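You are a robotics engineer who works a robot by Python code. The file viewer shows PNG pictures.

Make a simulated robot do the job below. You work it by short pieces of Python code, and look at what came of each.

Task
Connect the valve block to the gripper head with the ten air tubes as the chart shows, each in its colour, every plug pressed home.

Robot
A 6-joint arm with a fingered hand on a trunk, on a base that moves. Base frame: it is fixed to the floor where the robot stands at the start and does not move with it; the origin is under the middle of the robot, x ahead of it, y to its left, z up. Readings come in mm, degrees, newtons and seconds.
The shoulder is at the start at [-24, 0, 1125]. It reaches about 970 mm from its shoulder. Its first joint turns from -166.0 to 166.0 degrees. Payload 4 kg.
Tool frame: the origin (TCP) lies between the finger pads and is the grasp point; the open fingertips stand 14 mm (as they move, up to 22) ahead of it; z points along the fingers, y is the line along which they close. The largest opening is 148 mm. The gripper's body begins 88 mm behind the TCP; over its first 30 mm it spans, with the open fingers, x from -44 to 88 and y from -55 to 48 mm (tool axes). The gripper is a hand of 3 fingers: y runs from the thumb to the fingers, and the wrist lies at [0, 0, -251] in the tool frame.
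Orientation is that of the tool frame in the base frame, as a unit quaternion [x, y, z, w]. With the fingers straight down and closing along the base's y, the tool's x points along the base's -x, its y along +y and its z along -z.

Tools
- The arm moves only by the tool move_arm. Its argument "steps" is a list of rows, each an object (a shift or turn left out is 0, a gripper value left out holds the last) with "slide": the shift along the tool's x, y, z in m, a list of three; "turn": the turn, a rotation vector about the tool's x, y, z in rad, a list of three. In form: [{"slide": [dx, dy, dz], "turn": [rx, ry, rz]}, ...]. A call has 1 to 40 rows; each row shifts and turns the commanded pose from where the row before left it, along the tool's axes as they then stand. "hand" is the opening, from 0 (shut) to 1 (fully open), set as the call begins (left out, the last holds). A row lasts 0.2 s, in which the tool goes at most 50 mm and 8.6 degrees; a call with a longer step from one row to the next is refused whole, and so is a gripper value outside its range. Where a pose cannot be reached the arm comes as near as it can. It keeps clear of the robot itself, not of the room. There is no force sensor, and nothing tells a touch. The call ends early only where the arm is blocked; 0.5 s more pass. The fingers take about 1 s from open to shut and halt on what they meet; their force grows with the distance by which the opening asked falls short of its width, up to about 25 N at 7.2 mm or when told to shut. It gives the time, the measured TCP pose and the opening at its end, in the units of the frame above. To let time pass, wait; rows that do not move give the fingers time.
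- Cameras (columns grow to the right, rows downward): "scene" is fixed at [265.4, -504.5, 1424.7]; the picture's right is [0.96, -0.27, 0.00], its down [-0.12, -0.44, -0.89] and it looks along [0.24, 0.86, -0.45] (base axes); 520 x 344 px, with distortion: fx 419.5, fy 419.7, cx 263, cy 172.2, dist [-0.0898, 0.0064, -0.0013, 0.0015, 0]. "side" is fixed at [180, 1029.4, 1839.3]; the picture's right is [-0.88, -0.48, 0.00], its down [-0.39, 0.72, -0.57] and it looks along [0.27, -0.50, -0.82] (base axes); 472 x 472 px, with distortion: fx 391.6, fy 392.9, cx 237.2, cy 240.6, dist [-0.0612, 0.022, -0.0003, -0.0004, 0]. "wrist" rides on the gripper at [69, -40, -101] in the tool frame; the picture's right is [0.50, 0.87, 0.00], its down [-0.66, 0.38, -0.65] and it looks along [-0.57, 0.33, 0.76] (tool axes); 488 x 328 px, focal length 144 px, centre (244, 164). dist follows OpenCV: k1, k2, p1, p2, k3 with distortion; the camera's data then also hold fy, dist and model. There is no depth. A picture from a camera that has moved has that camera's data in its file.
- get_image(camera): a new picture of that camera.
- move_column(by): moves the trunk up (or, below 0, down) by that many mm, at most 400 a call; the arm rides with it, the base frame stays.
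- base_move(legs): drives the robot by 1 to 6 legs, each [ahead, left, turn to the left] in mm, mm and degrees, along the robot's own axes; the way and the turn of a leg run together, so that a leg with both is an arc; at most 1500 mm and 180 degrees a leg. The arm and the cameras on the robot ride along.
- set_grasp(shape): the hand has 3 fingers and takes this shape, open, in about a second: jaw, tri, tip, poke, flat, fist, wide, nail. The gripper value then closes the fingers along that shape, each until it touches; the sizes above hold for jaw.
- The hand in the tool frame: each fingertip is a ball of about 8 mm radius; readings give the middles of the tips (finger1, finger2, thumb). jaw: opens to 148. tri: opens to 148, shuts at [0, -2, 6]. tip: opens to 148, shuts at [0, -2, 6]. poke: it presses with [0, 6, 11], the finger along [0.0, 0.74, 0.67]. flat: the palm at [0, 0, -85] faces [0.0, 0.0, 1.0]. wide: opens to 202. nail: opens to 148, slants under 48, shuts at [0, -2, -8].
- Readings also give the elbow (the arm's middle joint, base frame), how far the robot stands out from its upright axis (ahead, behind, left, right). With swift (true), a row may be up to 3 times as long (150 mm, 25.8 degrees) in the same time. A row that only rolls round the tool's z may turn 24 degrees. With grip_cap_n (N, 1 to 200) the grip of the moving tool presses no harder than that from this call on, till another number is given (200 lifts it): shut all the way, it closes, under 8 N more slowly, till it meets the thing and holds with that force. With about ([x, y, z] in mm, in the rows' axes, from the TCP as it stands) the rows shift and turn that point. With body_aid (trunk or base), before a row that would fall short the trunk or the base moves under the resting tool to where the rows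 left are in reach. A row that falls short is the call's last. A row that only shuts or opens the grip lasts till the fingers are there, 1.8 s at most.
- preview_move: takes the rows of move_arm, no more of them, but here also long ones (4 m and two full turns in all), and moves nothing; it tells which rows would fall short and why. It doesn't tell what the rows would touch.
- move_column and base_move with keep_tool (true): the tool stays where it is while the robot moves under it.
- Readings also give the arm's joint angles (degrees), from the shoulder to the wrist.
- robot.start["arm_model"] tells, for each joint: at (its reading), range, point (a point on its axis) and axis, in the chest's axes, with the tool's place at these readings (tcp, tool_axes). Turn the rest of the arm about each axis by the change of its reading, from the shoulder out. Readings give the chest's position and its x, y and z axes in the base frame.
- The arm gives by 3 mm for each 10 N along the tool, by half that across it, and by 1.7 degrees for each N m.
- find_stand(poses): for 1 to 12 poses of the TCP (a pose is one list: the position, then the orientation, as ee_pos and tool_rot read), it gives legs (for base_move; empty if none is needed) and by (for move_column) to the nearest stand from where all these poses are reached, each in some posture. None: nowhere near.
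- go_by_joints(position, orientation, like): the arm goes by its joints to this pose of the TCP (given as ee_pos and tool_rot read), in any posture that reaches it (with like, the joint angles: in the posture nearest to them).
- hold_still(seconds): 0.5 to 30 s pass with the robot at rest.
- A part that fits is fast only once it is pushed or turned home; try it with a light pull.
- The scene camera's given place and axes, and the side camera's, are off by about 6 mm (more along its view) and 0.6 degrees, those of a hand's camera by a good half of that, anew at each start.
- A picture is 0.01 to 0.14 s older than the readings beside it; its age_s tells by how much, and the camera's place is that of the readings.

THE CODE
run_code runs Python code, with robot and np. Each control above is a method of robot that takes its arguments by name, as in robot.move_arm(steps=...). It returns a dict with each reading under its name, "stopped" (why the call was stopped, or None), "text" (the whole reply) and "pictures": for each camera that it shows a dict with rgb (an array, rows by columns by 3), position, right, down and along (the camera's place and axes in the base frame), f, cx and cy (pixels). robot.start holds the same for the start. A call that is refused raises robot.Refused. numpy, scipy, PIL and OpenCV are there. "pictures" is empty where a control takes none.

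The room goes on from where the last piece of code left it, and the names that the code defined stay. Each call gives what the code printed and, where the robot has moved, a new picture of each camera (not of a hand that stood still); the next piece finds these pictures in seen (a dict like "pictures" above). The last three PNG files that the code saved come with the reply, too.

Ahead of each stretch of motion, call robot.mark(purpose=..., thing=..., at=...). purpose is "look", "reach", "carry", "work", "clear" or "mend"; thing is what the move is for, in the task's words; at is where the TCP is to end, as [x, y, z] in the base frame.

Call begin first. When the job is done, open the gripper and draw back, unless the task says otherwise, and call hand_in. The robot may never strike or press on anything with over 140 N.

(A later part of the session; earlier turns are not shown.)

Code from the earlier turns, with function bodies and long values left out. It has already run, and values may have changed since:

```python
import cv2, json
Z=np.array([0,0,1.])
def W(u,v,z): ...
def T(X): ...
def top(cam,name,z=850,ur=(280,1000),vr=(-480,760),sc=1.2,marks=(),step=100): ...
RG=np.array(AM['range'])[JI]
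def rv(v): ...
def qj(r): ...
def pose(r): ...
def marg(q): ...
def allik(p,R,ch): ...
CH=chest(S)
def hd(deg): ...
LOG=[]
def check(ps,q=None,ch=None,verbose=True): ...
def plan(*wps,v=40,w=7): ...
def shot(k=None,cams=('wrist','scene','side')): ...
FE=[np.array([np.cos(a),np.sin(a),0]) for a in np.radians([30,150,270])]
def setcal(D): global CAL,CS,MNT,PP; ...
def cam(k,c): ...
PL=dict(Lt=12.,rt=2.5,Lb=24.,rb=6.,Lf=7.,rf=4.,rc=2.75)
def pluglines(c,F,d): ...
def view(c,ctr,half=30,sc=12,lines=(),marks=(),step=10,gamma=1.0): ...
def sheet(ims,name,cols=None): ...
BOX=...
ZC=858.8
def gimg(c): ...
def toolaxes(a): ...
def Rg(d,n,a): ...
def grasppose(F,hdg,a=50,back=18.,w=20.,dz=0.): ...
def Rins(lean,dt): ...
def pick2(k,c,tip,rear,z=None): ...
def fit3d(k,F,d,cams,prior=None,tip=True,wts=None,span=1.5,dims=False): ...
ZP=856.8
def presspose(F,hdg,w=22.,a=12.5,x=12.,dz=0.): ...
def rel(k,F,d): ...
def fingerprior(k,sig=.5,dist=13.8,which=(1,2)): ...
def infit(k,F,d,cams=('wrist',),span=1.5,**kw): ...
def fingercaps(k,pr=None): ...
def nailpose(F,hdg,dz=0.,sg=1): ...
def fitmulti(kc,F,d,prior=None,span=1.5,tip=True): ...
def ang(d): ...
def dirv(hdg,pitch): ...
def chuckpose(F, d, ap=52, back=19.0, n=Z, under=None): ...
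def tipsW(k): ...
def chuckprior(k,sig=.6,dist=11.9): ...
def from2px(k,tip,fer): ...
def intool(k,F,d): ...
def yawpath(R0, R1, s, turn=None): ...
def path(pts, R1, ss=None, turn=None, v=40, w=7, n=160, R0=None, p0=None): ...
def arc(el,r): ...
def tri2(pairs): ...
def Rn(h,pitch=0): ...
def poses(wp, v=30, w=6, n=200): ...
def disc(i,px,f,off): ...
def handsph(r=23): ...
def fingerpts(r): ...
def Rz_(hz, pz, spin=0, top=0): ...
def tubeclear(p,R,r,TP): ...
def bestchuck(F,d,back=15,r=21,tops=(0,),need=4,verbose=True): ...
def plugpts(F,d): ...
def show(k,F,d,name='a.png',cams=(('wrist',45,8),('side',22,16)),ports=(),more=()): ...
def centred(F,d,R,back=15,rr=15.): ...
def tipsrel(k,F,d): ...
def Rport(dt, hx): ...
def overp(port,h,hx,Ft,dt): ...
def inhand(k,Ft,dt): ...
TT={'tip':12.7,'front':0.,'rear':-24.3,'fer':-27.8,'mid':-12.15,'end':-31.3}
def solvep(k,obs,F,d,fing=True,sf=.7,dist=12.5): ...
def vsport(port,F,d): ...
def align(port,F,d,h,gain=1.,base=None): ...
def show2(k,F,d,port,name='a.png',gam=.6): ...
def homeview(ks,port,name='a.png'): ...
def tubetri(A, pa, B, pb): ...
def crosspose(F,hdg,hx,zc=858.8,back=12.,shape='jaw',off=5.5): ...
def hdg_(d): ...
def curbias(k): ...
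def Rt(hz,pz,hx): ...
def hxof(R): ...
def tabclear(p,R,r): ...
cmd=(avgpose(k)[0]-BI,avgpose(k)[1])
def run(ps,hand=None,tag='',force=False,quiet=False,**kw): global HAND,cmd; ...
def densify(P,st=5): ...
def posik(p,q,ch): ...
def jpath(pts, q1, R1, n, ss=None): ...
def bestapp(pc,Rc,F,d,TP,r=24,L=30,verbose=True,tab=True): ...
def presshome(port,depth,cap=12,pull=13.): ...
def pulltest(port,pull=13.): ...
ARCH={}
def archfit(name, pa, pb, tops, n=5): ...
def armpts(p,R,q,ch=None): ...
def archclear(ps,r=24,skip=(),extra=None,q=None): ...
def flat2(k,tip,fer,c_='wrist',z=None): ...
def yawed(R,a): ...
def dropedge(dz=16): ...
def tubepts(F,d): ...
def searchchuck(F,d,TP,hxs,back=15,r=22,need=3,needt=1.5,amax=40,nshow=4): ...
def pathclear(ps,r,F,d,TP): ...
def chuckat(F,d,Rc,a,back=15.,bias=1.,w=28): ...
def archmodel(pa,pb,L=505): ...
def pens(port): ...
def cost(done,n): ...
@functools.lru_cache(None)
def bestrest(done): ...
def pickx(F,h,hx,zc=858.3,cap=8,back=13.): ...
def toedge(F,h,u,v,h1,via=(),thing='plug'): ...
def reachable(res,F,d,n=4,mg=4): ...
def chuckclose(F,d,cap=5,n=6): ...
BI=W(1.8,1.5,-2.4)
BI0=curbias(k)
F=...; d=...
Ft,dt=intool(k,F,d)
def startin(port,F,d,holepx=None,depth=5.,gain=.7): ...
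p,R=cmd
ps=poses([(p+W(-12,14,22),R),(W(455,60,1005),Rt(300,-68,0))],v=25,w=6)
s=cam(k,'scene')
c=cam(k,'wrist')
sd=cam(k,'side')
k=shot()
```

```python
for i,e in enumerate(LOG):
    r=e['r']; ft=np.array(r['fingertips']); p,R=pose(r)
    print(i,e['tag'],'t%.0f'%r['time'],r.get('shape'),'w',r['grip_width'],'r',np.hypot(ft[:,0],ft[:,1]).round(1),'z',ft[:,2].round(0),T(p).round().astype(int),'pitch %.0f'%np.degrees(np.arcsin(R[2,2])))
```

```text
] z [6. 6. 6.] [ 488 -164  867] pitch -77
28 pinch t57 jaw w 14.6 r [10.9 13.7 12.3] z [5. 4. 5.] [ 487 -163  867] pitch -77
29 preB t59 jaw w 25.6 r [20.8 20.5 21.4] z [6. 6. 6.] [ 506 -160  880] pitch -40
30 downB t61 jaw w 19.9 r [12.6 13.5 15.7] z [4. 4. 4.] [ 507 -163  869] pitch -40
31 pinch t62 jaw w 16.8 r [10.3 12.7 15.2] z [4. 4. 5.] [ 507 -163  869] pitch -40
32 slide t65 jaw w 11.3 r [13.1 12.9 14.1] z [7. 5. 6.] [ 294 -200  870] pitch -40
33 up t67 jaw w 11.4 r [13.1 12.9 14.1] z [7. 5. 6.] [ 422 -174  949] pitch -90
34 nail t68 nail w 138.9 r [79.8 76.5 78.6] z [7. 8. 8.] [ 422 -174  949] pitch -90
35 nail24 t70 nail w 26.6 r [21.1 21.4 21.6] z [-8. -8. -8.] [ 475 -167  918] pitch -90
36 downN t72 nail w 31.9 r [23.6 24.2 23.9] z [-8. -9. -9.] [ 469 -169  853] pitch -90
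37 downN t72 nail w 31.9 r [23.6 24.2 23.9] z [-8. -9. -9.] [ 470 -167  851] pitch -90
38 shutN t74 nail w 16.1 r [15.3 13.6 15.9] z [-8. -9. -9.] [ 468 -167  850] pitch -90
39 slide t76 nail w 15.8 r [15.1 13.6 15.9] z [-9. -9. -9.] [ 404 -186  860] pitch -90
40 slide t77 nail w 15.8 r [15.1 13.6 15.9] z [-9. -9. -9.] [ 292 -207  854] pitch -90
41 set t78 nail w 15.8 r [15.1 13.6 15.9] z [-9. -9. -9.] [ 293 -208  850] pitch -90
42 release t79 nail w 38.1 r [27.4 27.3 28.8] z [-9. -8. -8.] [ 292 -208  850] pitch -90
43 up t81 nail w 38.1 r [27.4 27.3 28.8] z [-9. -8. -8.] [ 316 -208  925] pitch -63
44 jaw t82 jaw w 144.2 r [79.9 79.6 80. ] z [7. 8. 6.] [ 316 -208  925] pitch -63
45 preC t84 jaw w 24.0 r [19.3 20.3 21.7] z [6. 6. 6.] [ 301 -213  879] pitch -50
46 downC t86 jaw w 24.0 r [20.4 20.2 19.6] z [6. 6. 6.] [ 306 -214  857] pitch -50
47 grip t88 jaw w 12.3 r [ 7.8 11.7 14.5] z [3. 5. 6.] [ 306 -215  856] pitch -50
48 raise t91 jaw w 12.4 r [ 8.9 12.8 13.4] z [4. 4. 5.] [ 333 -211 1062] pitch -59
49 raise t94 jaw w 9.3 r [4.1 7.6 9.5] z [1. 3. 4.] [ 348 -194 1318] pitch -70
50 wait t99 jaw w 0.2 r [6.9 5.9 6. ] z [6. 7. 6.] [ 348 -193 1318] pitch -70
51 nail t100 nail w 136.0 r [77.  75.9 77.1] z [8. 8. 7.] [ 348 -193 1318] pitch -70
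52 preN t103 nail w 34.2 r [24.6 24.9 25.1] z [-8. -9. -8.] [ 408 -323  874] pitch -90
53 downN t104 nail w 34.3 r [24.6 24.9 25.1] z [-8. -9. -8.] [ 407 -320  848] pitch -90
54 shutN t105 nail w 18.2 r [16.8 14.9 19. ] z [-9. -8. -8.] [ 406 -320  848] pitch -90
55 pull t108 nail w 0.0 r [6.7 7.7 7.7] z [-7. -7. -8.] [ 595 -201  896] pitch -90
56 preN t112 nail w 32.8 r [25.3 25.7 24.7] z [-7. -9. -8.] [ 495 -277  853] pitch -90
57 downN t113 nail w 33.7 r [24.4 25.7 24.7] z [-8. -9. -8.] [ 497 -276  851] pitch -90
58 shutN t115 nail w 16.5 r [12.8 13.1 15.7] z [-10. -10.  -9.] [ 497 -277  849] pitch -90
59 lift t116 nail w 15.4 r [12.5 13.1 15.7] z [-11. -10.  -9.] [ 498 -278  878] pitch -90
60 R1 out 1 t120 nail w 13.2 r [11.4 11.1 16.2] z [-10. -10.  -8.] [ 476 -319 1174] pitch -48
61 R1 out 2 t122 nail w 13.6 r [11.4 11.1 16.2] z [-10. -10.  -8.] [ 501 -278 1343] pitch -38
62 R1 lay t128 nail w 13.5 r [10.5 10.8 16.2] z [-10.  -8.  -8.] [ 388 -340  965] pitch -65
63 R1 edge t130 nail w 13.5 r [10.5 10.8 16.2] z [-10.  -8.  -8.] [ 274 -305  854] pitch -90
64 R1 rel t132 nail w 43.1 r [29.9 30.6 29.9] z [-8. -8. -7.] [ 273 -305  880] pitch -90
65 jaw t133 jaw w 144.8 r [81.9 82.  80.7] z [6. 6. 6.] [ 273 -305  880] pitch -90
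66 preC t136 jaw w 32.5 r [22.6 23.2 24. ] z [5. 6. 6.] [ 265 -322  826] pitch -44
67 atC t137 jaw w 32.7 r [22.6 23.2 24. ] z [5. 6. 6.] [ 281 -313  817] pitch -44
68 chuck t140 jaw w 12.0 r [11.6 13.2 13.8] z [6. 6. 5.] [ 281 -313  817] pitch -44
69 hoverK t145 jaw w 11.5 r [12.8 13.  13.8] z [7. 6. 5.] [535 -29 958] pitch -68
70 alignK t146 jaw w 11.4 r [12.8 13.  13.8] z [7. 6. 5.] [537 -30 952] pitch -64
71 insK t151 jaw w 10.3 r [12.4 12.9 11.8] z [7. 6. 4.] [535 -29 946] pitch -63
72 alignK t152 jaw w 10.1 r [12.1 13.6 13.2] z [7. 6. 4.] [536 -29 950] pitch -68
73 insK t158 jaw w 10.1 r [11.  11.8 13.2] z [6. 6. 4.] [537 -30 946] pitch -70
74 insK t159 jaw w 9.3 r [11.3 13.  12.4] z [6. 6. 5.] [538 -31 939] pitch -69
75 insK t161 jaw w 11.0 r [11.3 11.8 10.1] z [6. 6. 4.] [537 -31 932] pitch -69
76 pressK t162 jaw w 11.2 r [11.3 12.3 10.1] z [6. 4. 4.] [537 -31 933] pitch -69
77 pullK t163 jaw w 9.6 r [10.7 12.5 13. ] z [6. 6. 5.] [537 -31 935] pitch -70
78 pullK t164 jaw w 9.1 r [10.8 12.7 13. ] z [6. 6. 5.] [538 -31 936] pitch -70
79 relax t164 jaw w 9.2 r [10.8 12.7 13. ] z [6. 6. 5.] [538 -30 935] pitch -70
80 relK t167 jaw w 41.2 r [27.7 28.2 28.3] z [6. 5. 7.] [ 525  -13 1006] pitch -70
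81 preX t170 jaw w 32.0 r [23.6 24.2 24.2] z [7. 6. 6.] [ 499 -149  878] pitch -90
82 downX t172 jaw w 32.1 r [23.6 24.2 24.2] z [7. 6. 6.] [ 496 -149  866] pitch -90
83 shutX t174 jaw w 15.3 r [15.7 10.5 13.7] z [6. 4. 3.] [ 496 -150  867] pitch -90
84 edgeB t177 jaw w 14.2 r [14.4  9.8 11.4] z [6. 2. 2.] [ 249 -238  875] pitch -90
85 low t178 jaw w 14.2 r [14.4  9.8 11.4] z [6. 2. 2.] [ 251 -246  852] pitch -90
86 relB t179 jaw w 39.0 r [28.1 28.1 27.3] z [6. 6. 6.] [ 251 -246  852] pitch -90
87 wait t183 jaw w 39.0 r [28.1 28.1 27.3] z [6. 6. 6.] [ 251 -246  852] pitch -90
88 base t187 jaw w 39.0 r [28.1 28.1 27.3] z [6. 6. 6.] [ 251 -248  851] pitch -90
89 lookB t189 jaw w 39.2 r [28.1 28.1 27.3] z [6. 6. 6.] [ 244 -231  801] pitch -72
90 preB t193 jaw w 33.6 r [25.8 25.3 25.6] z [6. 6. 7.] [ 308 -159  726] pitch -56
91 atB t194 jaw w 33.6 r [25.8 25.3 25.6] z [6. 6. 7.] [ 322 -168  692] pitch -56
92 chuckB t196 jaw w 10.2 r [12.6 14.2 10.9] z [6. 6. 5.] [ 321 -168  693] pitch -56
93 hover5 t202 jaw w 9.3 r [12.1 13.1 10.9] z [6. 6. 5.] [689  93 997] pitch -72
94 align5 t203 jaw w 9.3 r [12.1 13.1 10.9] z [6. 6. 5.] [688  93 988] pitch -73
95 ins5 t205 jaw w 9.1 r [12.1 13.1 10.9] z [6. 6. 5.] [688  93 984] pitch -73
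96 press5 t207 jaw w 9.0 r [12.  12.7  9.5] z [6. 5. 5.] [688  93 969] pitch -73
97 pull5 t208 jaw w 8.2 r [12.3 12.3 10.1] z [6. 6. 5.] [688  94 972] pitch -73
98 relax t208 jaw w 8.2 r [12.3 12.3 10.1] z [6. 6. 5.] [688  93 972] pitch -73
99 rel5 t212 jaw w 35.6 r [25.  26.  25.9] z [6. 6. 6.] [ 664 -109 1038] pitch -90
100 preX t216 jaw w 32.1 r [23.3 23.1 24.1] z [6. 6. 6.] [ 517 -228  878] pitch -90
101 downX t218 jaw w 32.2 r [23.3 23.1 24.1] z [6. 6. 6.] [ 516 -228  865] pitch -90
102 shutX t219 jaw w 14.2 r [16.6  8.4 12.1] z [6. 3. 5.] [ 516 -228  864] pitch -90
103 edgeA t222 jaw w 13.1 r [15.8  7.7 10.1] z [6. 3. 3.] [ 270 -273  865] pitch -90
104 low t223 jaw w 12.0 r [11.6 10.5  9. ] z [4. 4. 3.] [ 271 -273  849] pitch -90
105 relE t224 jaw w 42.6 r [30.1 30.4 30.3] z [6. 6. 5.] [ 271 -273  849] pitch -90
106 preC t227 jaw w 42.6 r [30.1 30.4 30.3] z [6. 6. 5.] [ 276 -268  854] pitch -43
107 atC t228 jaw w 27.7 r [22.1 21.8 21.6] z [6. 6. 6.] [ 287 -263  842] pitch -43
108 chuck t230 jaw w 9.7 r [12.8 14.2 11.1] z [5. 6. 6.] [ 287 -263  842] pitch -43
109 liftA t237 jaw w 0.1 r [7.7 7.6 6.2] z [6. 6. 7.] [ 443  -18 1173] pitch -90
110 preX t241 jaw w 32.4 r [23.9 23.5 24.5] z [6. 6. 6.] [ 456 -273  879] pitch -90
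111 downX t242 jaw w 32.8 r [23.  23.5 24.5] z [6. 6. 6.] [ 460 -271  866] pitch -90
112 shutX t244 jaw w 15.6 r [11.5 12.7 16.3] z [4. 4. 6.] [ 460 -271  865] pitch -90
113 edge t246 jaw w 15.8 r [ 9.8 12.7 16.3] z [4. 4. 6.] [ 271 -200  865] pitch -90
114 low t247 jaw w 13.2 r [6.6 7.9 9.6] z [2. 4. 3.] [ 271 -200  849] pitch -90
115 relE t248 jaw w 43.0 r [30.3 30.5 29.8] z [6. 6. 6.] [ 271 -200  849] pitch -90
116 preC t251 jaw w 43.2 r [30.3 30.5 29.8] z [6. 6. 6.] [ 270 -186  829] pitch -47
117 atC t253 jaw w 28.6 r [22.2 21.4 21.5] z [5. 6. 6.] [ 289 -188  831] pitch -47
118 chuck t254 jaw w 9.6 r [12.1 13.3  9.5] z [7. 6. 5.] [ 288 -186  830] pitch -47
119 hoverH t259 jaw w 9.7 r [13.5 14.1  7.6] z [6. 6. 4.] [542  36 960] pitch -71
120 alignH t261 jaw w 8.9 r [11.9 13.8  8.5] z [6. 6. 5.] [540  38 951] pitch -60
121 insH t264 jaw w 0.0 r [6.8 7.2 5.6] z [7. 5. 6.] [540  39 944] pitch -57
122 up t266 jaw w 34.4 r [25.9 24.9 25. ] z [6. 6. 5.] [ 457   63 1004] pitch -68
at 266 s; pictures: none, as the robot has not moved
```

```python
for i,e in enumerate(LOG[:34]):
    r=e['r']; ft=np.array(r['fingertips']); p,R=pose(r)
    print(i,e['tag'],'t%.0f'%r['time'],r.get('shape'),'w',r['grip_width'],'r',np.hypot(ft[:,0],ft[:,1]).round(1),'z',ft[:,2].round(0),T(p).round().astype(int),'cmd',T(e['cmd'][0]).round().astype(int),'hz %.0f pitch %.0f'%(hdg_(R[:,2]),np.degrees(np.arcsin(R[2,2]))),'tipz',T(p+ft@R.T)[:,2].round())
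print(LOG[31]['r']['text'])
print(LOG[118]['r']['text'])
```

```text
0 start t0 jaw w 148.0 r [81.7 81.9 82.1] z [5. 7. 6.] [ 295 -179 1223] cmd [ 295 -179 1223] hz 331 pitch -90 tipz [1217. 1216. 1217.]
1 way1 t2 jaw w 41.2 r [24.4 25.6 31.3] z [6. 6. 6.] [ 383 -159 1058] cmd [ 383 -159 1058] hz 207 pitch -63 tipz [1049. 1044. 1066.]
2 pre1 t4 jaw w 29.6 r [23.1 23.6 22.3] z [7. 7. 6.] [ 462 -142  912] cmd [ 461 -142  913] hz 196 pitch -40 tipz [899. 899. 926.]
3 down1 t5 jaw w 26.9 r [19.8 20.5 21.1] z [6. 6. 5.] [ 458 -139  873] cmd [ 456 -140  874] hz 196 pitch -40 tipz [862. 861. 886.]
4 down2 t6 jaw w 26.9 r [20.8 20.5 21.4] z [5. 6. 6.] [ 457 -141  871] cmd [ 455 -141  869] hz 196 pitch -40 tipz [860. 859. 883.]
5 close t9 jaw w 5.0 r [ 9.5 10.7  3.8] z [5. 4. 2.] [ 455 -140  869] cmd [ 455 -141  869] hz 196 pitch -40 tipz [865. 863. 870.]
6 reopen t10 jaw w 23.4 r [20.3 18.9 20.1] z [6. 6. 6.] [ 456 -141  871] cmd [ 455 -141  869] hz 196 pitch -40 tipz [860. 860. 882.]
7 pinch t12 jaw w 13.3 r [12.7 11.5  7.6] z [4. 4. 2.] [ 456 -140  866] cmd [ 455 -141  867] hz 196 pitch -40 tipz [860. 861. 870.]
8 lift t13 jaw w 12.7 r [12.7 12.2  8.6] z [4. 5. 3.] [ 456 -141  882] cmd [ 455 -141  882] hz 196 pitch -40 tipz [876. 876. 887.]
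9 carry t16 jaw w 9.9 r [14.2 13.1 13. ] z [5. 6. 6.] [ 625   11 1033] cmd [ 624   10 1035] hz 351 pitch -79 tipz [1029. 1029. 1025.]
10 base t18 jaw w 9.9 r [14.2 13.1 13. ] z [5. 6. 6.] [ 626   13 1033] cmd [ 624   10 1035] hz 351 pitch -79 tipz [1029. 1029. 1025.]
11 preB t20 jaw w 25.9 r [20.5 21.5 21.2] z [6. 6. 6.] [ 499 -163  890] cmd [ 500 -164  891] hz 196 pitch -40 tipz [877. 878. 902.]
12 downB t22 jaw w 26.0 r [20.4 21.4 21.2] z [6. 6. 6.] [ 500 -164  870] cmd [ 499 -165  871] hz 196 pitch -40 tipz [859. 859. 882.]
13 pinch t23 jaw w 15.7 r [14.2 14.2 10.8] z [5. 6. 3.] [ 501 -163  869] cmd [ 499 -165  870] hz 196 pitch -40 tipz [861. 861. 875.]
14 reopen t24 jaw w 21.5 r [17.6 17.  18.3] z [5. 6. 6.] [ 501 -163  869] cmd [ 499 -165  869] hz 196 pitch -40 tipz [860. 859. 879.]
15 pinch t30 jaw w 19.5 r [14.5 13.5 13.3] z [4. 4. 4.] [ 501 -163  867] cmd [ 499 -165  869] hz 196 pitch -40 tipz [860. 860. 875.]
16 lift t32 jaw w 19.5 r [14.5 13.5 13.3] z [4. 4. 4.] [ 501 -163  896] cmd [ 499 -165  899] hz 196 pitch -40 tipz [889. 889. 904.]
17 raise t36 jaw w 11.4 r [13.5 13.7 14.4] z [6. 6. 6.] [ 561 -200 1148] cmd [ 560 -200 1150] hz 356 pitch -71 tipz [1145. 1146. 1138.]
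18 preB t39 jaw w 20.8 r [18.2 18.3 18.9] z [6. 6. 6.] [ 495 -165  882] cmd [ 495 -165  886] hz 192 pitch -40 tipz [872. 872. 893.]
19 downB t40 jaw w 20.8 r [18.2 18.3 18.9] z [6. 6. 6.] [ 498 -162  872] cmd [ 495 -164  874] hz 195 pitch -40 tipz [862. 862. 883.]
20 pinch t41 jaw w 14.6 r [11.9 11.1 11.5] z [5. 4. 3.] [ 498 -162  872] cmd [ 495 -164  874] hz 195 pitch -40 tipz [866. 867. 879.]
21 preB t45 jaw w 25.4 r [19.6 20.  20.1] z [6. 5. 6.] [ 496 -163  880] cmd [ 494 -164  883] hz 195 pitch -40 tipz [891. 869. 869.]
22 downB t46 jaw w 18.6 r [17.  17.4 16.2] z [6. 6. 6.] [ 496 -160  869] cmd [ 495 -162  870] hz 192 pitch -40 tipz [878. 859. 859.]
23 pinch t48 jaw w 15.6 r [10.1 14.  14.5] z [4. 5. 5.] [ 496 -162  869] cmd [ 495 -162  870] hz 192 pitch -40 tipz [874. 860. 861.]
24 raise t49 jaw w 15.0 r [ 9.2 14.  14.5] z [3. 5. 5.] [ 500 -162  919] cmd [ 500 -162  920] hz 192 pitch -44 tipz [923. 910. 911.]
25 raise t51 jaw w 11.4 r [12.5 12.3 14.2] z [5. 6. 6.] [ 520 -167  979] cmd [ 520 -167  980] hz 195 pitch -72 tipz [978. 971. 971.]
26 preB t52 jaw w 22.4 r [17.9 19.7 18.7] z [5. 6. 6.] [ 490 -166  873] cmd [ 488 -166  877] hz 190 pitch -77 tipz [872. 865. 865.]
27 presstip t54 jaw w 22.3 r [19.1 19.7 18.7] z [6. 6. 6.] [ 488 -164  867] cmd [ 487 -166  869] hz 191 pitch -77 tipz [865. 859. 859.]
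28 pinch t57 jaw w 14.6 r [10.9 13.7 12.3] z [5. 4. 5.] [ 487 -163  867] cmd [ 487 -166  869] hz 190 pitch -77 tipz [864. 862. 860.]
29 preB t59 jaw w 25.6 r [20.8 20.5 21.4] z [6. 6. 6.] [ 506 -160  880] cmd [ 506 -162  882] hz 191 pitch -40 tipz [892. 868. 868.]
30 downB t61 jaw w 19.9 r [12.6 13.5 15.7] z [4. 4. 4.] [ 507 -163  869] cmd [ 506 -164  870] hz 191 pitch -40 tipz [876. 862. 860.]
31 pinch t62 jaw w 16.8 r [10.3 12.7 15.2] z [4. 4. 5.] [ 507 -163  869] cmd [ 506 -164  870] hz 191 pitch -40 tipz [874. 862. 859.]
32 slide t65 jaw w 11.3 r [13.1 12.9 14.1] z [7. 5. 6.] [ 294 -200  870] cmd [ 295 -200  873] hz 184 pitch -40 tipz [875. 861. 861.]
33 up t67 jaw w 11.4 r [13.1 12.9 14.1] z [7. 5. 6.] [ 422 -174  949] cmd [ 420 -175  950] hz 276 pitch -90 tipz [942. 943. 943.]
time: 62.0
ee_pos: [521.9, 106.0, 868.7]
tool_rot: [-0.522, 0.741, -0.041, -0.421]
grip_width: 16.8
shape: jaw
fingertips: [[8.8, 5.4, 3.7], [-10.2, 7.6, 3.9], [-0.5, -15.2, 5.2]]
joint angles: [-21.4, 63.2, 0.0, 58.5, -16.8, 99.7, -133.3]
elbow: [395.3, 118.9, 1214.5]
joints allow a turn about the tool's z of: [300.0, -30.0]
trunk travel left (down, up): [-275.0, 42.0]
robot x, y, heading: [78.1, -11.3, 0.3]
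stands out: [655.0, 278.0, 364.0, 260.0]
chest position: [26.9, -11.7, 1129.2]
chest axes: [[0.9912, 0.001, -0.1321], [-0.001, 1.0, 0.0], [0.1321, 0.0001, 0.9912]]
time: 254.1
ee_pos: [342.1, -20.9, 830.3]
tool_rot: [0.498, 0.786, 0.092, -0.354]
grip_width: 9.6
shape: jaw
fingertips: [[10.6, 5.9, 6.7], [-11.7, 6.3, 5.8], [0.6, -9.5, 4.8]]
joint angles: [57.7, 55.2, 0.0, 88.2, 18.2, 75.8, -67.2]
elbow: [280.7, -15.6, 1282.9]
joints allow a turn about the tool's z of: [240.0, -100.0]
trunk travel left (down, up): [-275.0, 42.0]
robot x, y, heading: [-5.9, 138.4, 29.2]
stands out: [319.0, 278.0, 364.0, 542.0]
chest position: [-55.2, 113.6, 1130.0]
chest axes: [[0.8632, 0.4872, -0.1322], [-0.4915, 0.8709, 0.0], [0.1152, 0.065, 0.9912]]
at 266 s; pictures: none, as the robot has not moved
```

```python
k=len(LOG)-1
cw,cs,cd=cam(k,'wrist'),cam(k,'scene'),cam(k,'side')
F0=W(560,-3,915); d0=hd(45)
F,d=solvep(k,[('wrist','tip',(294.5,41)),('wrist','front',(294.3,56)),('wrist','rear',(294,79)),('wrist','fer',(294,82)),('scene','mid',(265.3,213),.6),('scene','fer',(266,217.5),.6),('side','mid',(268.5,192),.8),('side','tip',(262,197),.8),('side','fer',(272,189.5),.8)],F0,d0,fing=False)
print(T(F).round(1),hdg_(d),np.degrees(np.arcsin(d[2])),'rear',T(F-24.3*d).round(1),'K',T(PP['K']))
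sheet([view(cc,cc.proj(F-d*12),h,s,pluglines(cc,F,d),gamma=.7) for cc,h,s in ((cw,45,7),(cs,22,14),(cd,22,14))],'a.png',3)
sheet([top(cs,None,z=853,ur=(300,800),vr=(-420,100),sc=1.5),top(cd,None,z=853,ur=(300,800),vr=(-420,100),sc=1.5)],'b.png',2)
```

```text
res [ 0.1  0.1  0.2  0.3  0.2 -0.4  0.2 -0.5  0.4  1.2 -1.3 -0.4  0.3  0.2  1.2 -0.2  0.3 -0. ]
[560.6   3.7 919.2] 42.75440950203999 -2.7761039698832017 rear [542.8 -12.8 920.4] K [538.09 -32.14 913.64]
at 266 s; pictures: a.png, b.png
```

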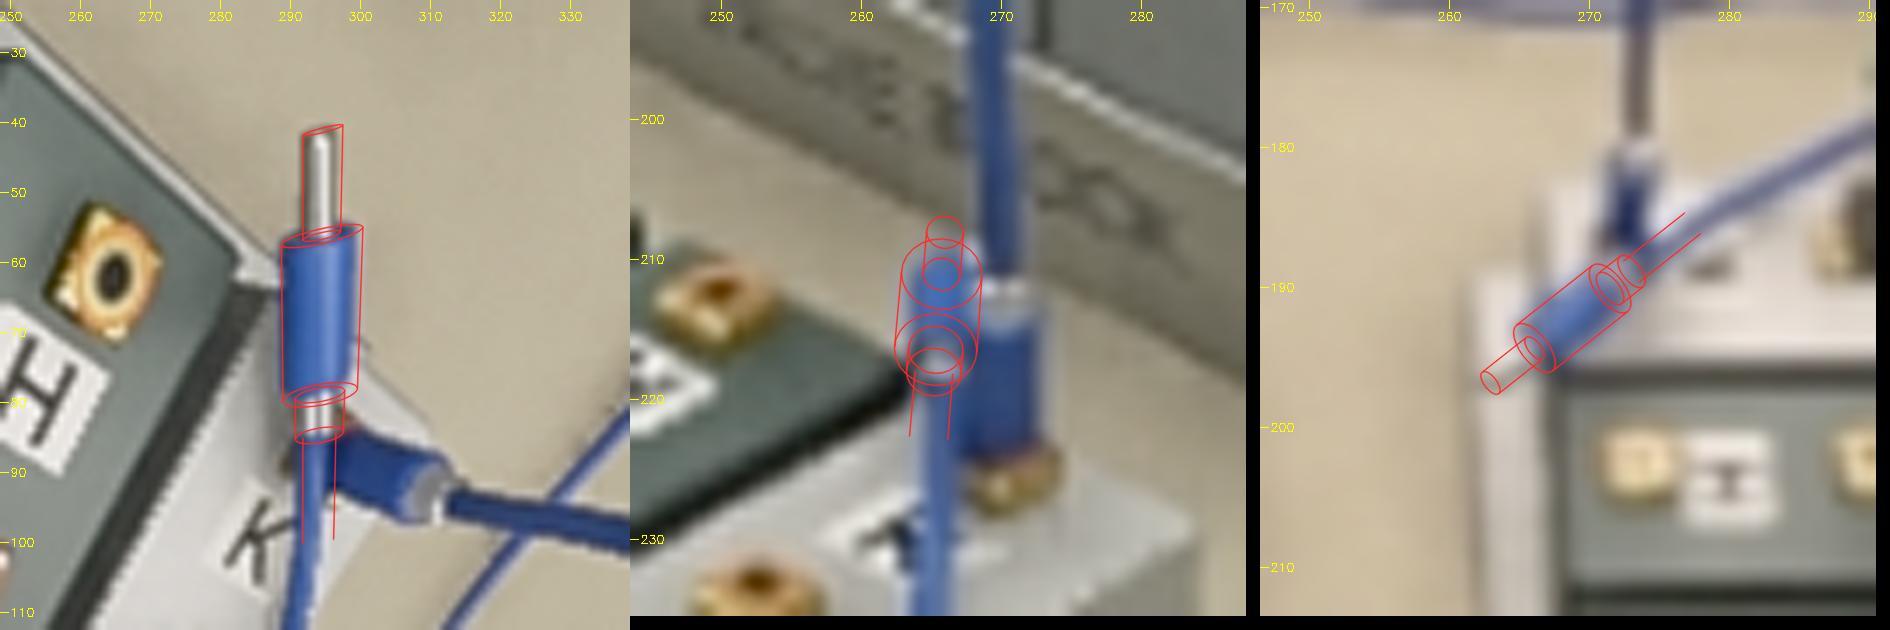

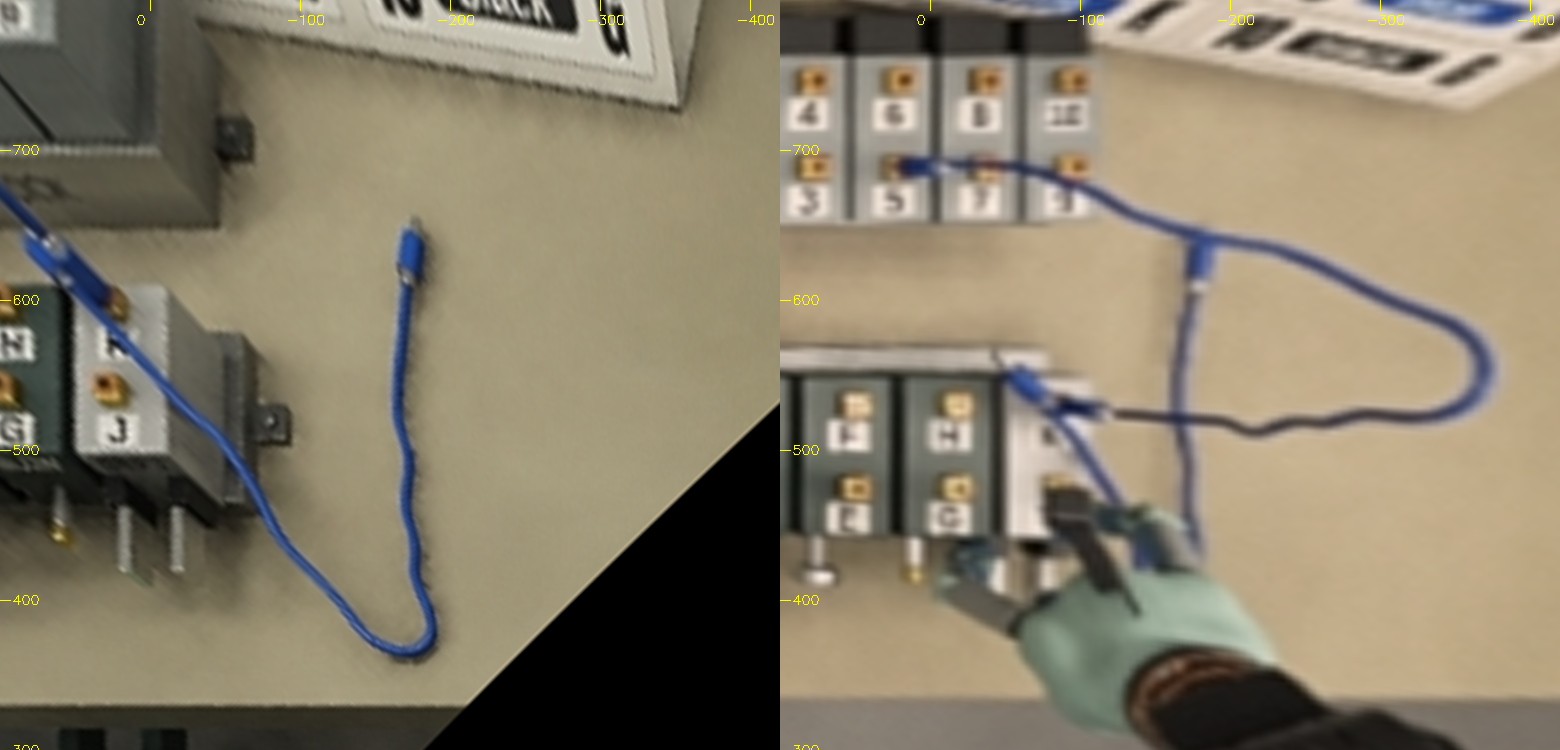

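```python
FA,dA=F.copy(),d.copy()
print(BOX, RG)
print(T(ARCH['5K'])[::8].round())
def hardclear(p,R,r,plugs=()):
    # fingers and palm against head, valve, collars and seated plugs
    H=np.vstack([fingerpts(r),[[0,0,-150,38],[0,0,-200,42],[0,0,-250,55]]]); X=T(p+H[:,:3]@R.T); best=1e9
    bx=[((448,-64,850),(551,256,906)),((650,-43,850),(773,237,941)),((335,-500,818),(1040,690,850.3))]
    for n,P in PP.items():
        t=T(P); bx.append((t-[8,8,9],t+[8,8,0]))
    for lo,hi in bx: best=min(best,(np.linalg.norm(np.maximum(0,np.maximum(np.array(lo)-X,X-np.array(hi))),axis=1)-H[:,3]).min())
    for n in plugs:
        t=T(PP[n]); dz=np.maximum(0,X[:,2]-t[2]-28); best=min(best,(np.hypot(np.hypot(X[:,0]-t[0],X[:,1]-t[1]),dz)-6.5-H[:,3]).min())
    return best
DONE=['5','K']
res=[]
C=FA-12*dA
for roll in range(-50,51,5):
  for ob in range(-20,21,5):
    for j in range(3):
      for sg in (1,-1):
        # finger j alone on the right (sg=1) or on the left
        n=np.cross(dA,Z); n/=np.linalg.norm(n); dn=np.cross(dA,n); Q=rv(dA*np.radians(roll)); n_=Q@n; z=Q@dn; z=rv(n_*np.radians(ob))@z
        e=n_*sg; A=np.stack([e,np.cross(z,e),z],1); B=np.stack([FE[j],np.cross(Z,FE[j]),Z],1); R=A@B.T
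        p=C-R@(FE[j]*4+6*Z)
        ch=hardclear(p,R,22,DONE); cu=tubeclear(p,R,22,ARCH['5K'])
        if ch<2 or cu<-2: continue
        qs=[q for q in allik(p,R,CH) if marg(q).min()>5 and abs(q[3])<120]
        if qs: res.append((abs(ob)*.3+abs(roll)*.05-min(ch,8)-min(cu,8),roll,ob,j,sg,ch,cu,hdg_(z),np.degrees(np.arcsin(z[2])),hxof(R),qs[0],p,R))
res.sort(key=lambda x:x[0])
for x in res[:14]: print(np.round(x[1:10]).astype(int),x[10].round())
```

```text
{'valve': ([650, -43, 850.0], [773, 237, 943]), 'head': ([448, -64, 850.0], [551, 256, 907]), 'plate': ([458, -70, 850.0], [573, 258, 863]), 'jaws': ([400, -60, 850.0], [450, 252, 893]), 'table': ([333, -1500, 780], [1045, 1500, 850.0]), 'wall': ([1040, -2000, 0], [1200, 2000, 2500])} [[-164.  164.]
 [ -84.  118.]
 [   2.  147.]
 [-164.  164.]
 [-115.  115.]
 [-172.  172.]]
[[ 538.  -32.  914.]
 [ 538.  -32.  954.]
 [ 541.  -28.  993.]
 [ 543.  -14. 1030.]
 [ 547.    1. 1067.]
 [ 554.   13. 1105.]
 [ 563.   19. 1147.]
 [ 591.   34. 1158.]
 [ 621.   47. 1160.]
 [ 598.    6. 1161.]
 [ 614.   16. 1145.]
 [ 641.   42. 1113.]
 [ 654.   66. 1084.]
 [ 671.   85. 1052.]
 [ 686.   95. 1017.]
 [ 686.   96.  977.]]
[ 35  15   0   1   3   7 111 -53 337] [26. 49. 72. 27. 83. 76.]
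[ 35  15   2   1   3   7 111 -53 217] [  26.   49.   72.   27.   83. -164.]
[ 35  10   0   1   3   4 119 -55 339] [24. 50. 68. 23. 86. 79.]
[ 35  10   2   1   3   4 119 -55 219] [  24.   50.   68.   23.   86. -161.]
[ 30   5   2   1   4   1 128 -60 221] [  22.   48.   70.   18.   82. -159.]
[ 30   5   0   1   4   1 128 -60 341] [22. 48. 70. 18. 82. 81.]
[ 35  20   0   1   3   7 103 -52 336] [28. 48. 75. 32. 80. 73.]
[ 35  20   1   1   3   5 103 -52  96] [ 28.  48.  75.  32.  80. -47.]
[ 35   5   0   1   3   0 128 -55 340] [22. 52. 64. 19. 89. 81.]
[ 35   5   2   1   3   0 128 -55 220] [  22.   52.   64.   19.   89. -159.]
[ 30  10   0   1   4   0 118 -59 339] [23. 46. 73. 22. 79. 78.]
[ 30  10   2   1   4   0 118 -59 219] [  23.   46.   73.   22.   79. -162.]
[ 30  15   0   1   4   0 108 -58 338] [25. 45. 77. 26. 77. 74.]
[ 30  15   1   1   4   0 108 -58  98] [ 25.  45.  77.  26.  77. -46.]
at 266 s; pictures: none, as the robot has not moved
```

```python
k=len(LOG)-1
FB,hB=flat2(k,(353,251.5),(341,258),'scene')
print(flat2(k,(358.5,59.5),(342,77.5),'wrist')[0].shape)
hx=60
g=crosspose(FB,hB,hx,858.3+14,back=13)
ps=path([W(425,-20,1010),W(450,-125,985),W(580,-178,925),g[0]+Z*10,g[0]],g[1],ss=[.25,.55,.92,1,1],v=42,w=8)
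print(archclear(ps,24),[int(hardclear(p,R,24,DONE)) for p,R in ps]); check(ps)
```

```text
F [ 636.1 -177.9  856.8] hdg 351.8 len 37.4 (41.8)
F [ 637.2 -175.9  856.8] hdg 347.9 len 39.1 (41.8)
(3,)
[60, 62, 65, 51, 47, 43, 39, 46, 60, 76, 85, 85] [79, 85, 86, 79, 72, 74, 79, 80, 64, 43, 26, 15]
rows 12 ik True margin 17 maxdq 22 min|j5| 31 clear 44 valve:cam q [27. 53. 62.  4. 58.  9.]
at 266 s; pictures: none, as the robot has not moved
```

```python
FB=W(636.6,-176.9,856.8); hB=353
g=crosspose(FB,hB,53,858.3+14,back=13)
ps=path([W(425,-20,1010),W(450,-125,985),W(580,-178,925),g[0]+Z*10,g[0]],g[1],ss=[.25,.55,.92,1,1],v=42,w=8)
robot.mark(purpose='mend',thing='free plug of the second blue tube',at=[float(x) for x in g[0]-Z*14])
k=run(ps,hand=32/148,tag='preX'); shot()
print('bias',T(curbias(k)).round(1))
def showflat(k,F,h,name='a.png',half=40,sc=11):
    cc=cam(k,'wrist'); d=hd(h); c0=cc.proj(F-8*d)
    sheet([view(cc,c0,half,sc,pluglines(cc,F,d),gamma=.7),view(cc,c0,half,sc,gamma=.7,step=5)],name,2)
    print('model px tip',cc.proj(F+14*d).round(1),'fer',cc.proj(F-27.8*d).round(1))
showflat(k,FB,hB)
```

```text
rows 12 ik True margin 17 maxdq 22 min|j5| 31 clear 43 valve:cam q [27. 53. 62.  4. 58.  8.]
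t=268.4 stop: None TCP(uvz) [ 623.47 -170.19  877.3 ] err(uvz) [ 0.91  1.17 -3.4 ] rot [ 0.11  0.02 -0.17] w 30.9 [[20.3, 12.3, 6.7], [-20.4, 11.5, 6.0], [-0.6, -24.1, 5.9]] q [27. 54. 61.  4. 58.  8.]
bias [ 1.6  1.4 -3. ]
model px tip [268.2 147.5] fer [225.2 147.3]
at 268 s; pictures: scene, wrist, side, a.png
```

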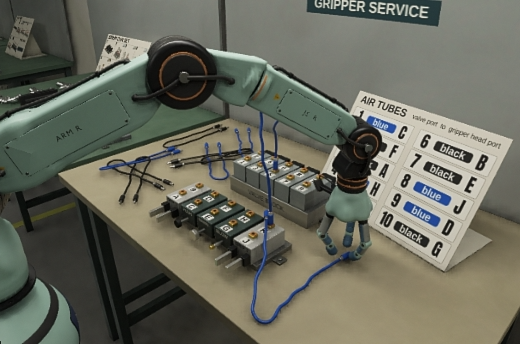

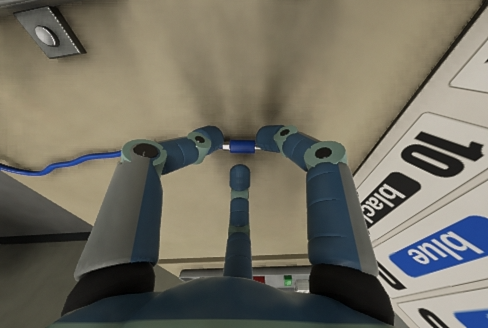

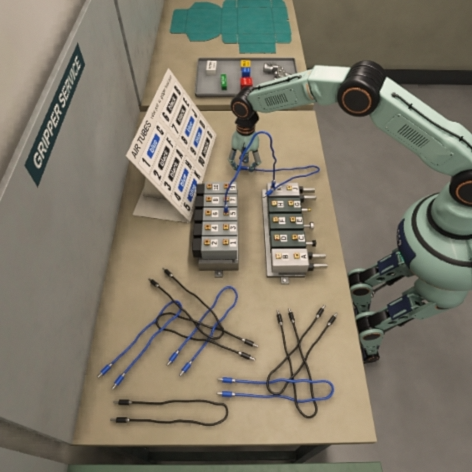

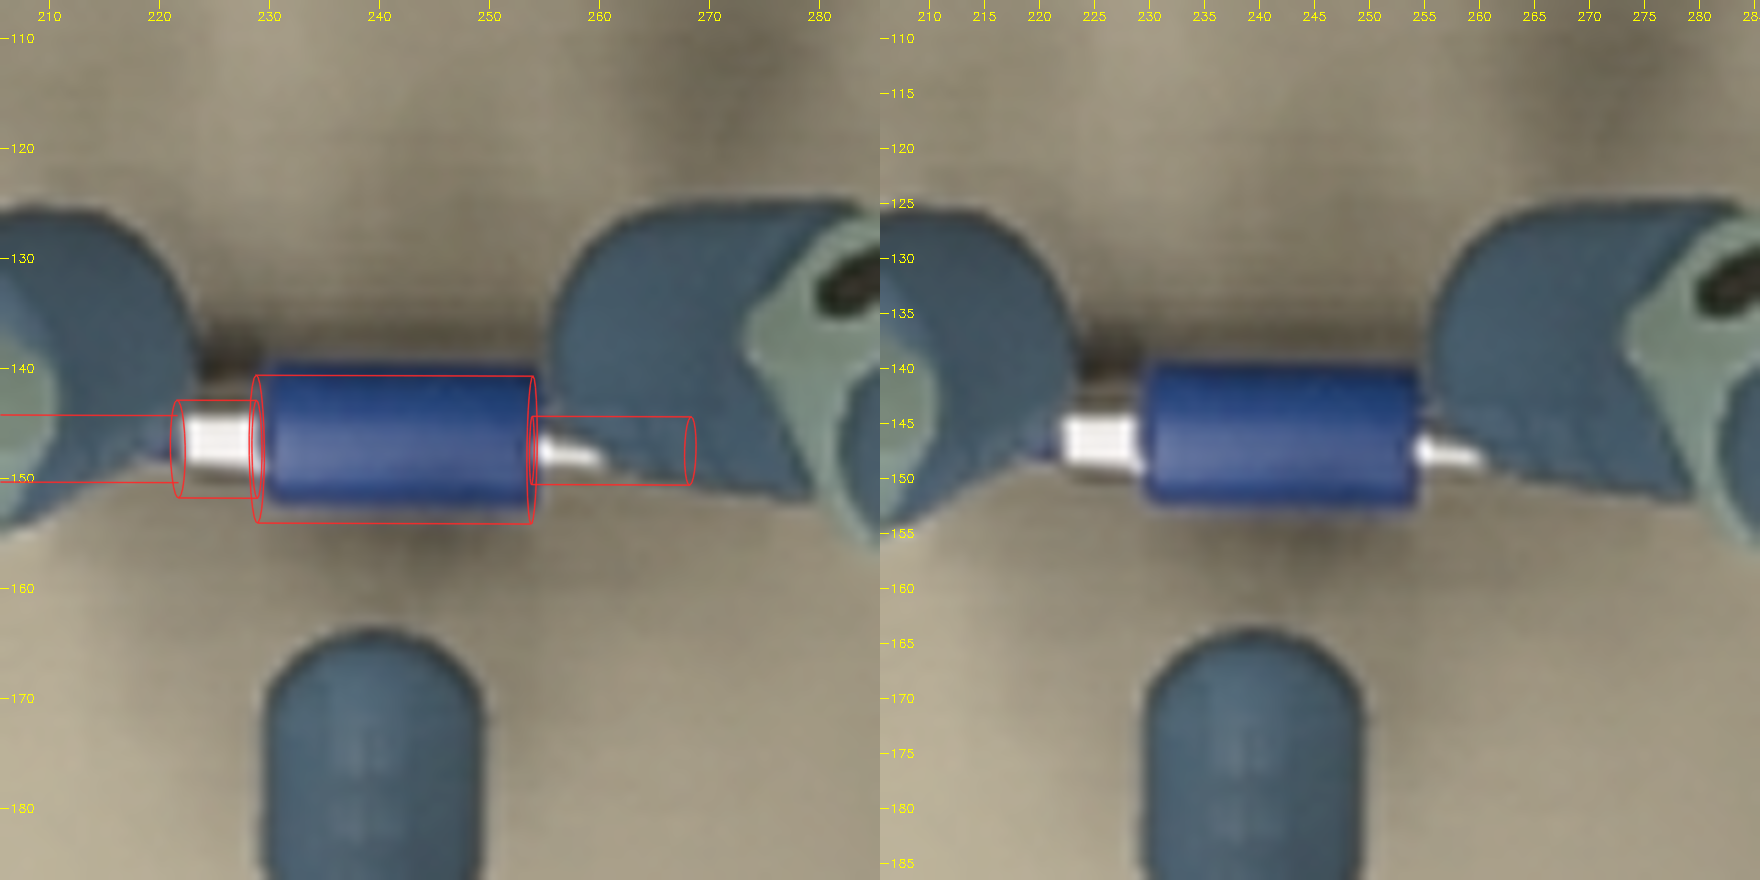

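```python
def flatc(k,front,rear,c_='wrist',z=None):
    cc=cam(k,c_); z=ZP if z is None else z; a=cc.onz(np.array(front,float),z); b=cc.onz(np.array(rear,float),z); d=(a-b)/np.linalg.norm(a-b)
    F=(a+b)/2+d*12.15; print('F',T(F).round(1),'hdg %.1f len %.1f (24.3)'%(hdg_(d),np.linalg.norm(a-b))); return F,hdg_(d)
def pickx(F,h,hx,zc=858.3,cap=10,back=12.5,w=6):
    g=crosspose(F,h,hx,zc,back=back)
    k1=run(plan(g,v=7),tag='downX',force=True,quiet=True)
    k=run([cmd]*4,hand=w/148,tag='shutX',force=True,quiet=True,grip_cap_n=cap); shot(); tipsrel(k,F,hd(h)); print(T(tipsW(k))[:,2].round(1))
    return k
BI=curbias(k)*.5+BI*.5
FB,hB=flatc(k,(254.4,146.1),(229.4,145.9))
robot.mark(purpose='reach',thing='free plug of the second blue tube',at=[float(x) for x in cmd[0]-Z*14])
k=pickx(FB,hB,53,cap=12)
showflat(k,FB,hB)
```

```text
F [ 637.4 -175.5  856.8] hdg 352.7 len 24.1 (24.3)
t=269.2 stop: None TCP(uvz) [ 625.84 -169.45  865.7 ] err(uvz) [ 1.85  0.41 -1.32] rot [ 0.14 -0.09  0.13] w 30.9 [[20.3, 12.3, 6.7], [-20.4, 11.5, 6.0], [-0.6, -24.1, 5.9]] q [27. 55. 61.  4. 57.  8.]
t=270.9 stop: None TCP(uvz) [ 625.75 -169.4   865.4 ] err(uvz) [ 1.76  0.45 -1.62] rot [ 0.14 -0.09  0.13] w 13.6 [[7.5, 2.1, 2.1], [-13.9, 8.9, 6.3], [0.1, -9.9, 4.6]] q [27. 55. 61.  4. 57.  8.]
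tips: dist to axis [12.6 11.3 11.1] along [ -6.2 -11.  -20.3]
[863.2 858.9 860.7]
model px tip [268.2 155.3] fer [222.2 155. ]
at 271 s; pictures: scene, wrist, side, a.png
```

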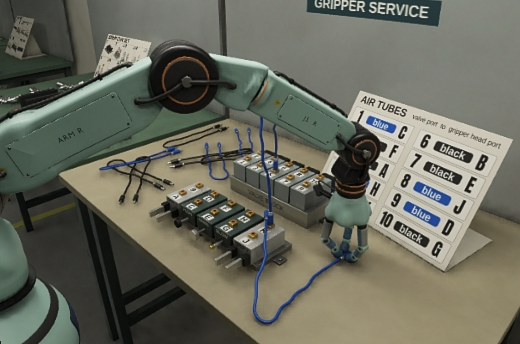

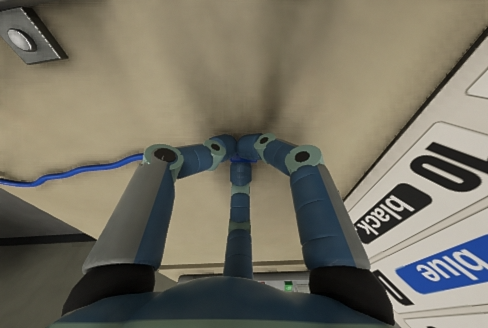

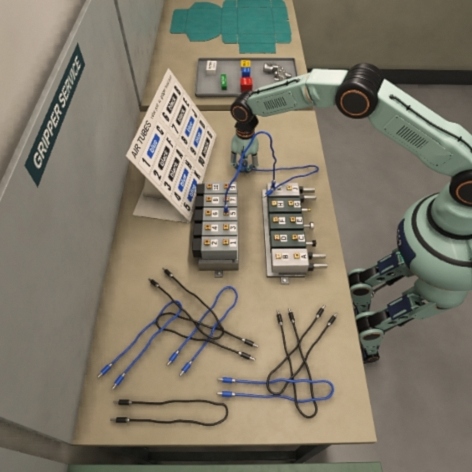

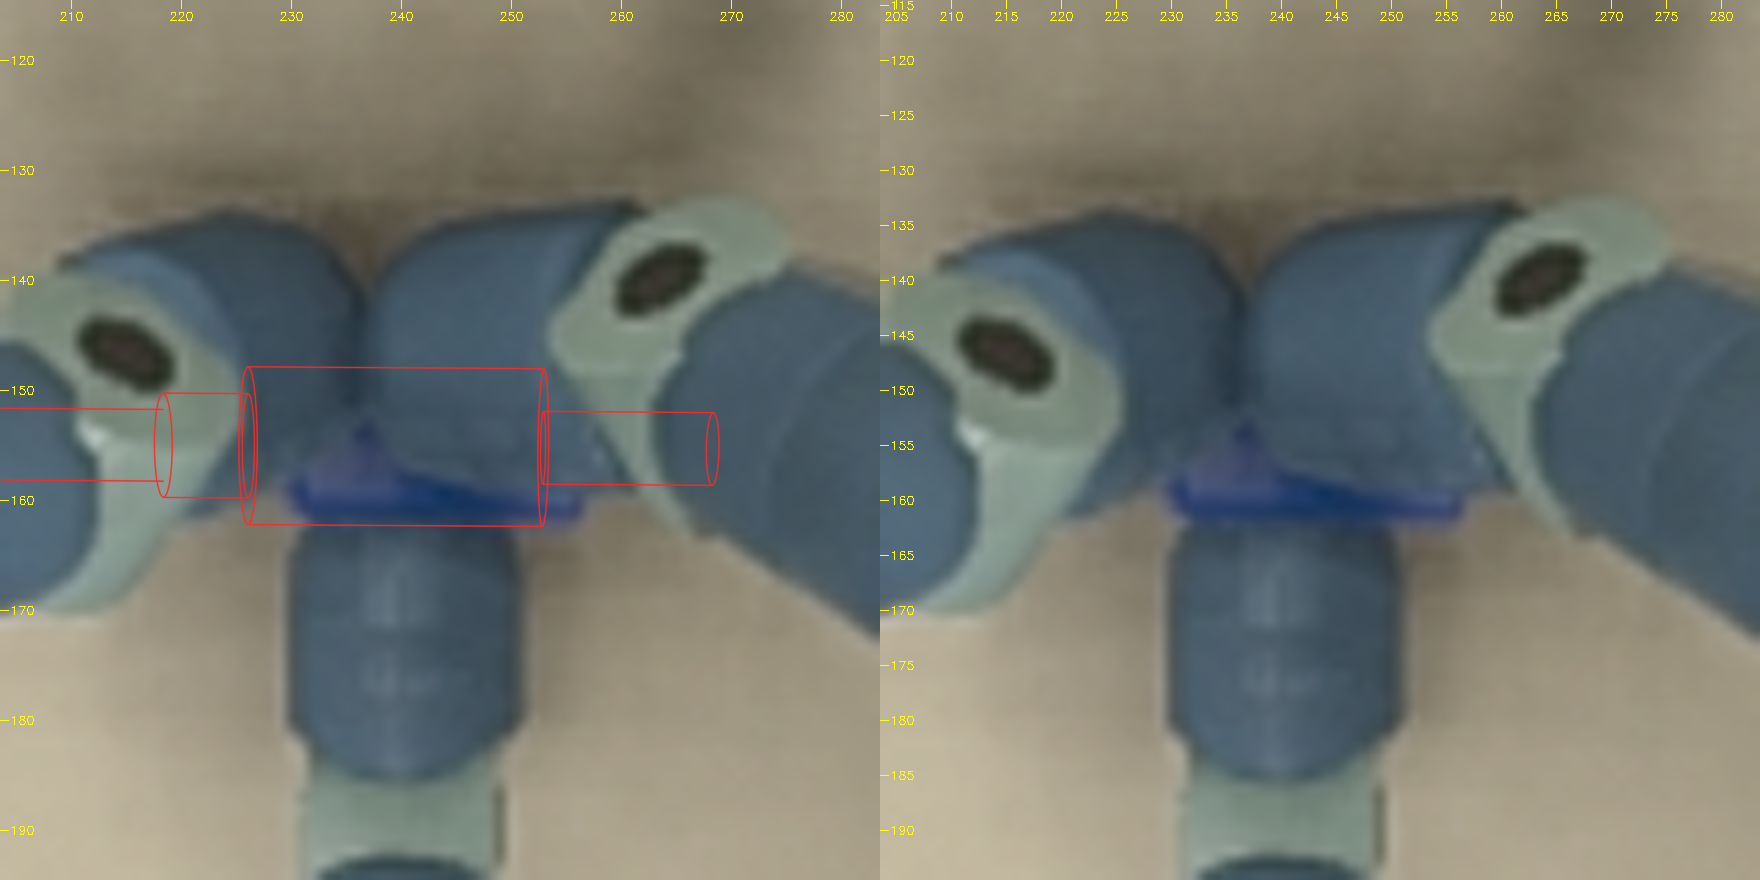

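```python
def lean(R,h,a): return rv(np.cross(-Z,hd(h))*np.radians(a))@R
p0,R0=cmd; off=R0.T@(FB-12*hd(hB)-p0)
def hp(u,v,z,h,lh=0,la=0):
    R=lean(yawed(R0,h-hB),lh,la); return (W(u,v,z)-R@off,R)
wp=[hp(626,-182,875,350),hp(628,-245,950,335,-35,6),hp(605,-330,1060,305,-38,18),hp(515,-370,1095,258,-45,14),hp(395,-360,1005,208,-50,4),hp(305,-349,895,186),hp(270,-347,858,183)]
ps=poses(wp,v=34,w=7.5); print(min(archclear(ps,14))); ok=check(ps)
if ok[0] and ok[1]<32 and ok[2][0]>-20:
    robot.mark(purpose='carry',thing='plug of the second blue tube, to the table edge for an end-on grip',at=[float(x) for x in ps[-1][0]])
    k=run(ps,tag='edge',force=True,grip_cap_n=6); shot()
```

```text
91
rows 29 ik True margin 36 maxdq 7 min|j5| 39 clear 39 table:fing q [ 64.  41.  98.  11.  39. 135.]
rows 29 ik True margin 36 maxdq 7 min|j5| 39 clear 39 table:fing q [ 64.  41.  98.  11.  39. 135.]
t=277.1 stop: None TCP(uvz) [ 274.78 -347.53  865.6 ] err(uvz) [ 2.6   3.22 -2.62] rot [ 0.11  0.03 -0.36] w 11.4 [[6.1, 3.8, 2.4], [-7.3, 4.0, 2.9], [0.2, -8.9, 3.9]] q [ 64.  41.  98.  11.  38. 135.]
at 277 s; pictures: scene, wrist, side
```

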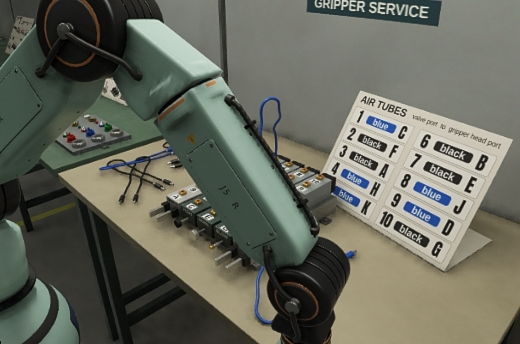

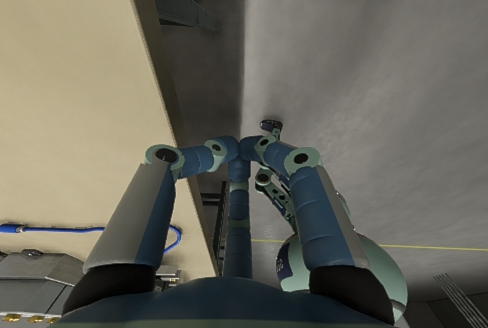

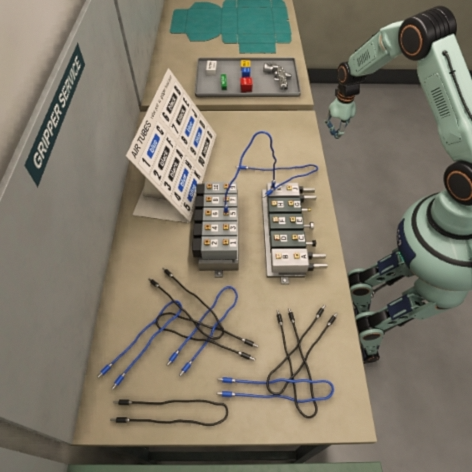

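```python
k=len(LOG)-1
cs,cd,cw=cam(k,'scene'),cam(k,'side'),cam(k,'wrist')
sheet([view(cs,(348,256),20,16,pluglines(cs,FB,hd(hB)),step=5),view(cw,(22,229),20,16,pluglines(cw,FB,hd(hB)),step=5),view(cd,cd.proj(FA),20,16,pluglines(cd,FA,dA),step=5)],'a.png',3)
print(ZC)
for i in (36,37,38,39,53,54,57,58,59,60): 
    r=LOG[i]['r']; print(i,LOG[i]['tag'],r['grip_width'],r['fingertips'],T(pose(r)[0]),T(LOG[i]['cmd'][0]))
```

```text
858.8
36 downN 31.9 [[20.4, 11.8, -8.2], [-21.0, 12.0, -8.8], [0.2, -23.9, -8.6]] [ 468.99 -168.81  852.9 ] [ 467.33 -168.31  853.93]
37 downN 31.9 [[20.4, 11.8, -8.2], [-21.0, 12.0, -8.8], [0.2, -23.9, -8.6]] [ 469.53 -166.82  851.3 ] [ 467.03 -167.51  852.13]
38 shutN 16.1 [[12.7, 8.6, -8.4], [-11.7, 7.0, -9.4], [0.8, -15.9, -8.6]] [ 468.23 -166.89  849.9 ] [ 467.03 -167.51  852.13]
39 slide 15.8 [[13.4, 7.0, -9.3], [-11.7, 7.0, -9.4], [0.8, -15.9, -8.6]] [ 403.72 -186.42  859.7 ] [ 403.84 -187.94  860.28]
53 downN 34.3 [[20.8, 13.1, -8.5], [-21.2, 13.0, -8.6], [0.3, -25.1, -8.5]] [ 406.54 -320.34  848.5 ] [ 405.   -320.92  851.67]
54 shutN 18.2 [[14.8, 7.9, -9.2], [-12.9, 7.5, -8.5], [-0.2, -19.0, -8.3]] [ 406.49 -320.42  848.4 ] [ 405.   -320.92  851.67]
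57 downN 33.7 [[21.3, 12.0, -7.7], [-22.6, 12.3, -8.8], [0.4, -24.7, -8.2]] [ 497.16 -276.35  851.4 ] [ 496.63 -277.07  848.7 ]
58 shutN 16.5 [[10.9, 6.8, -10.5], [-10.1, 8.4, -10.5], [0.6, -15.7, -9.1]] [ 497.1  -276.67  849.4 ] [ 496.63 -277.07  848.7 ]
59 lift 15.4 [[10.1, 7.3, -10.9], [-10.1, 8.4, -10.5], [0.6, -15.7, -9.1]] [ 498.04 -277.65  877.6 ] [ 495.64 -278.8   878.7 ]
60 R1 out 1 13.2 [[9.1, 6.8, -10.5], [-7.7, 8.0, -9.5], [0.2, -16.2, -8.5]] [ 475.79 -318.72 1174.5 ] [ 475.04 -320.54 1176.5 ]
at 277 s; pictures: a.png
```

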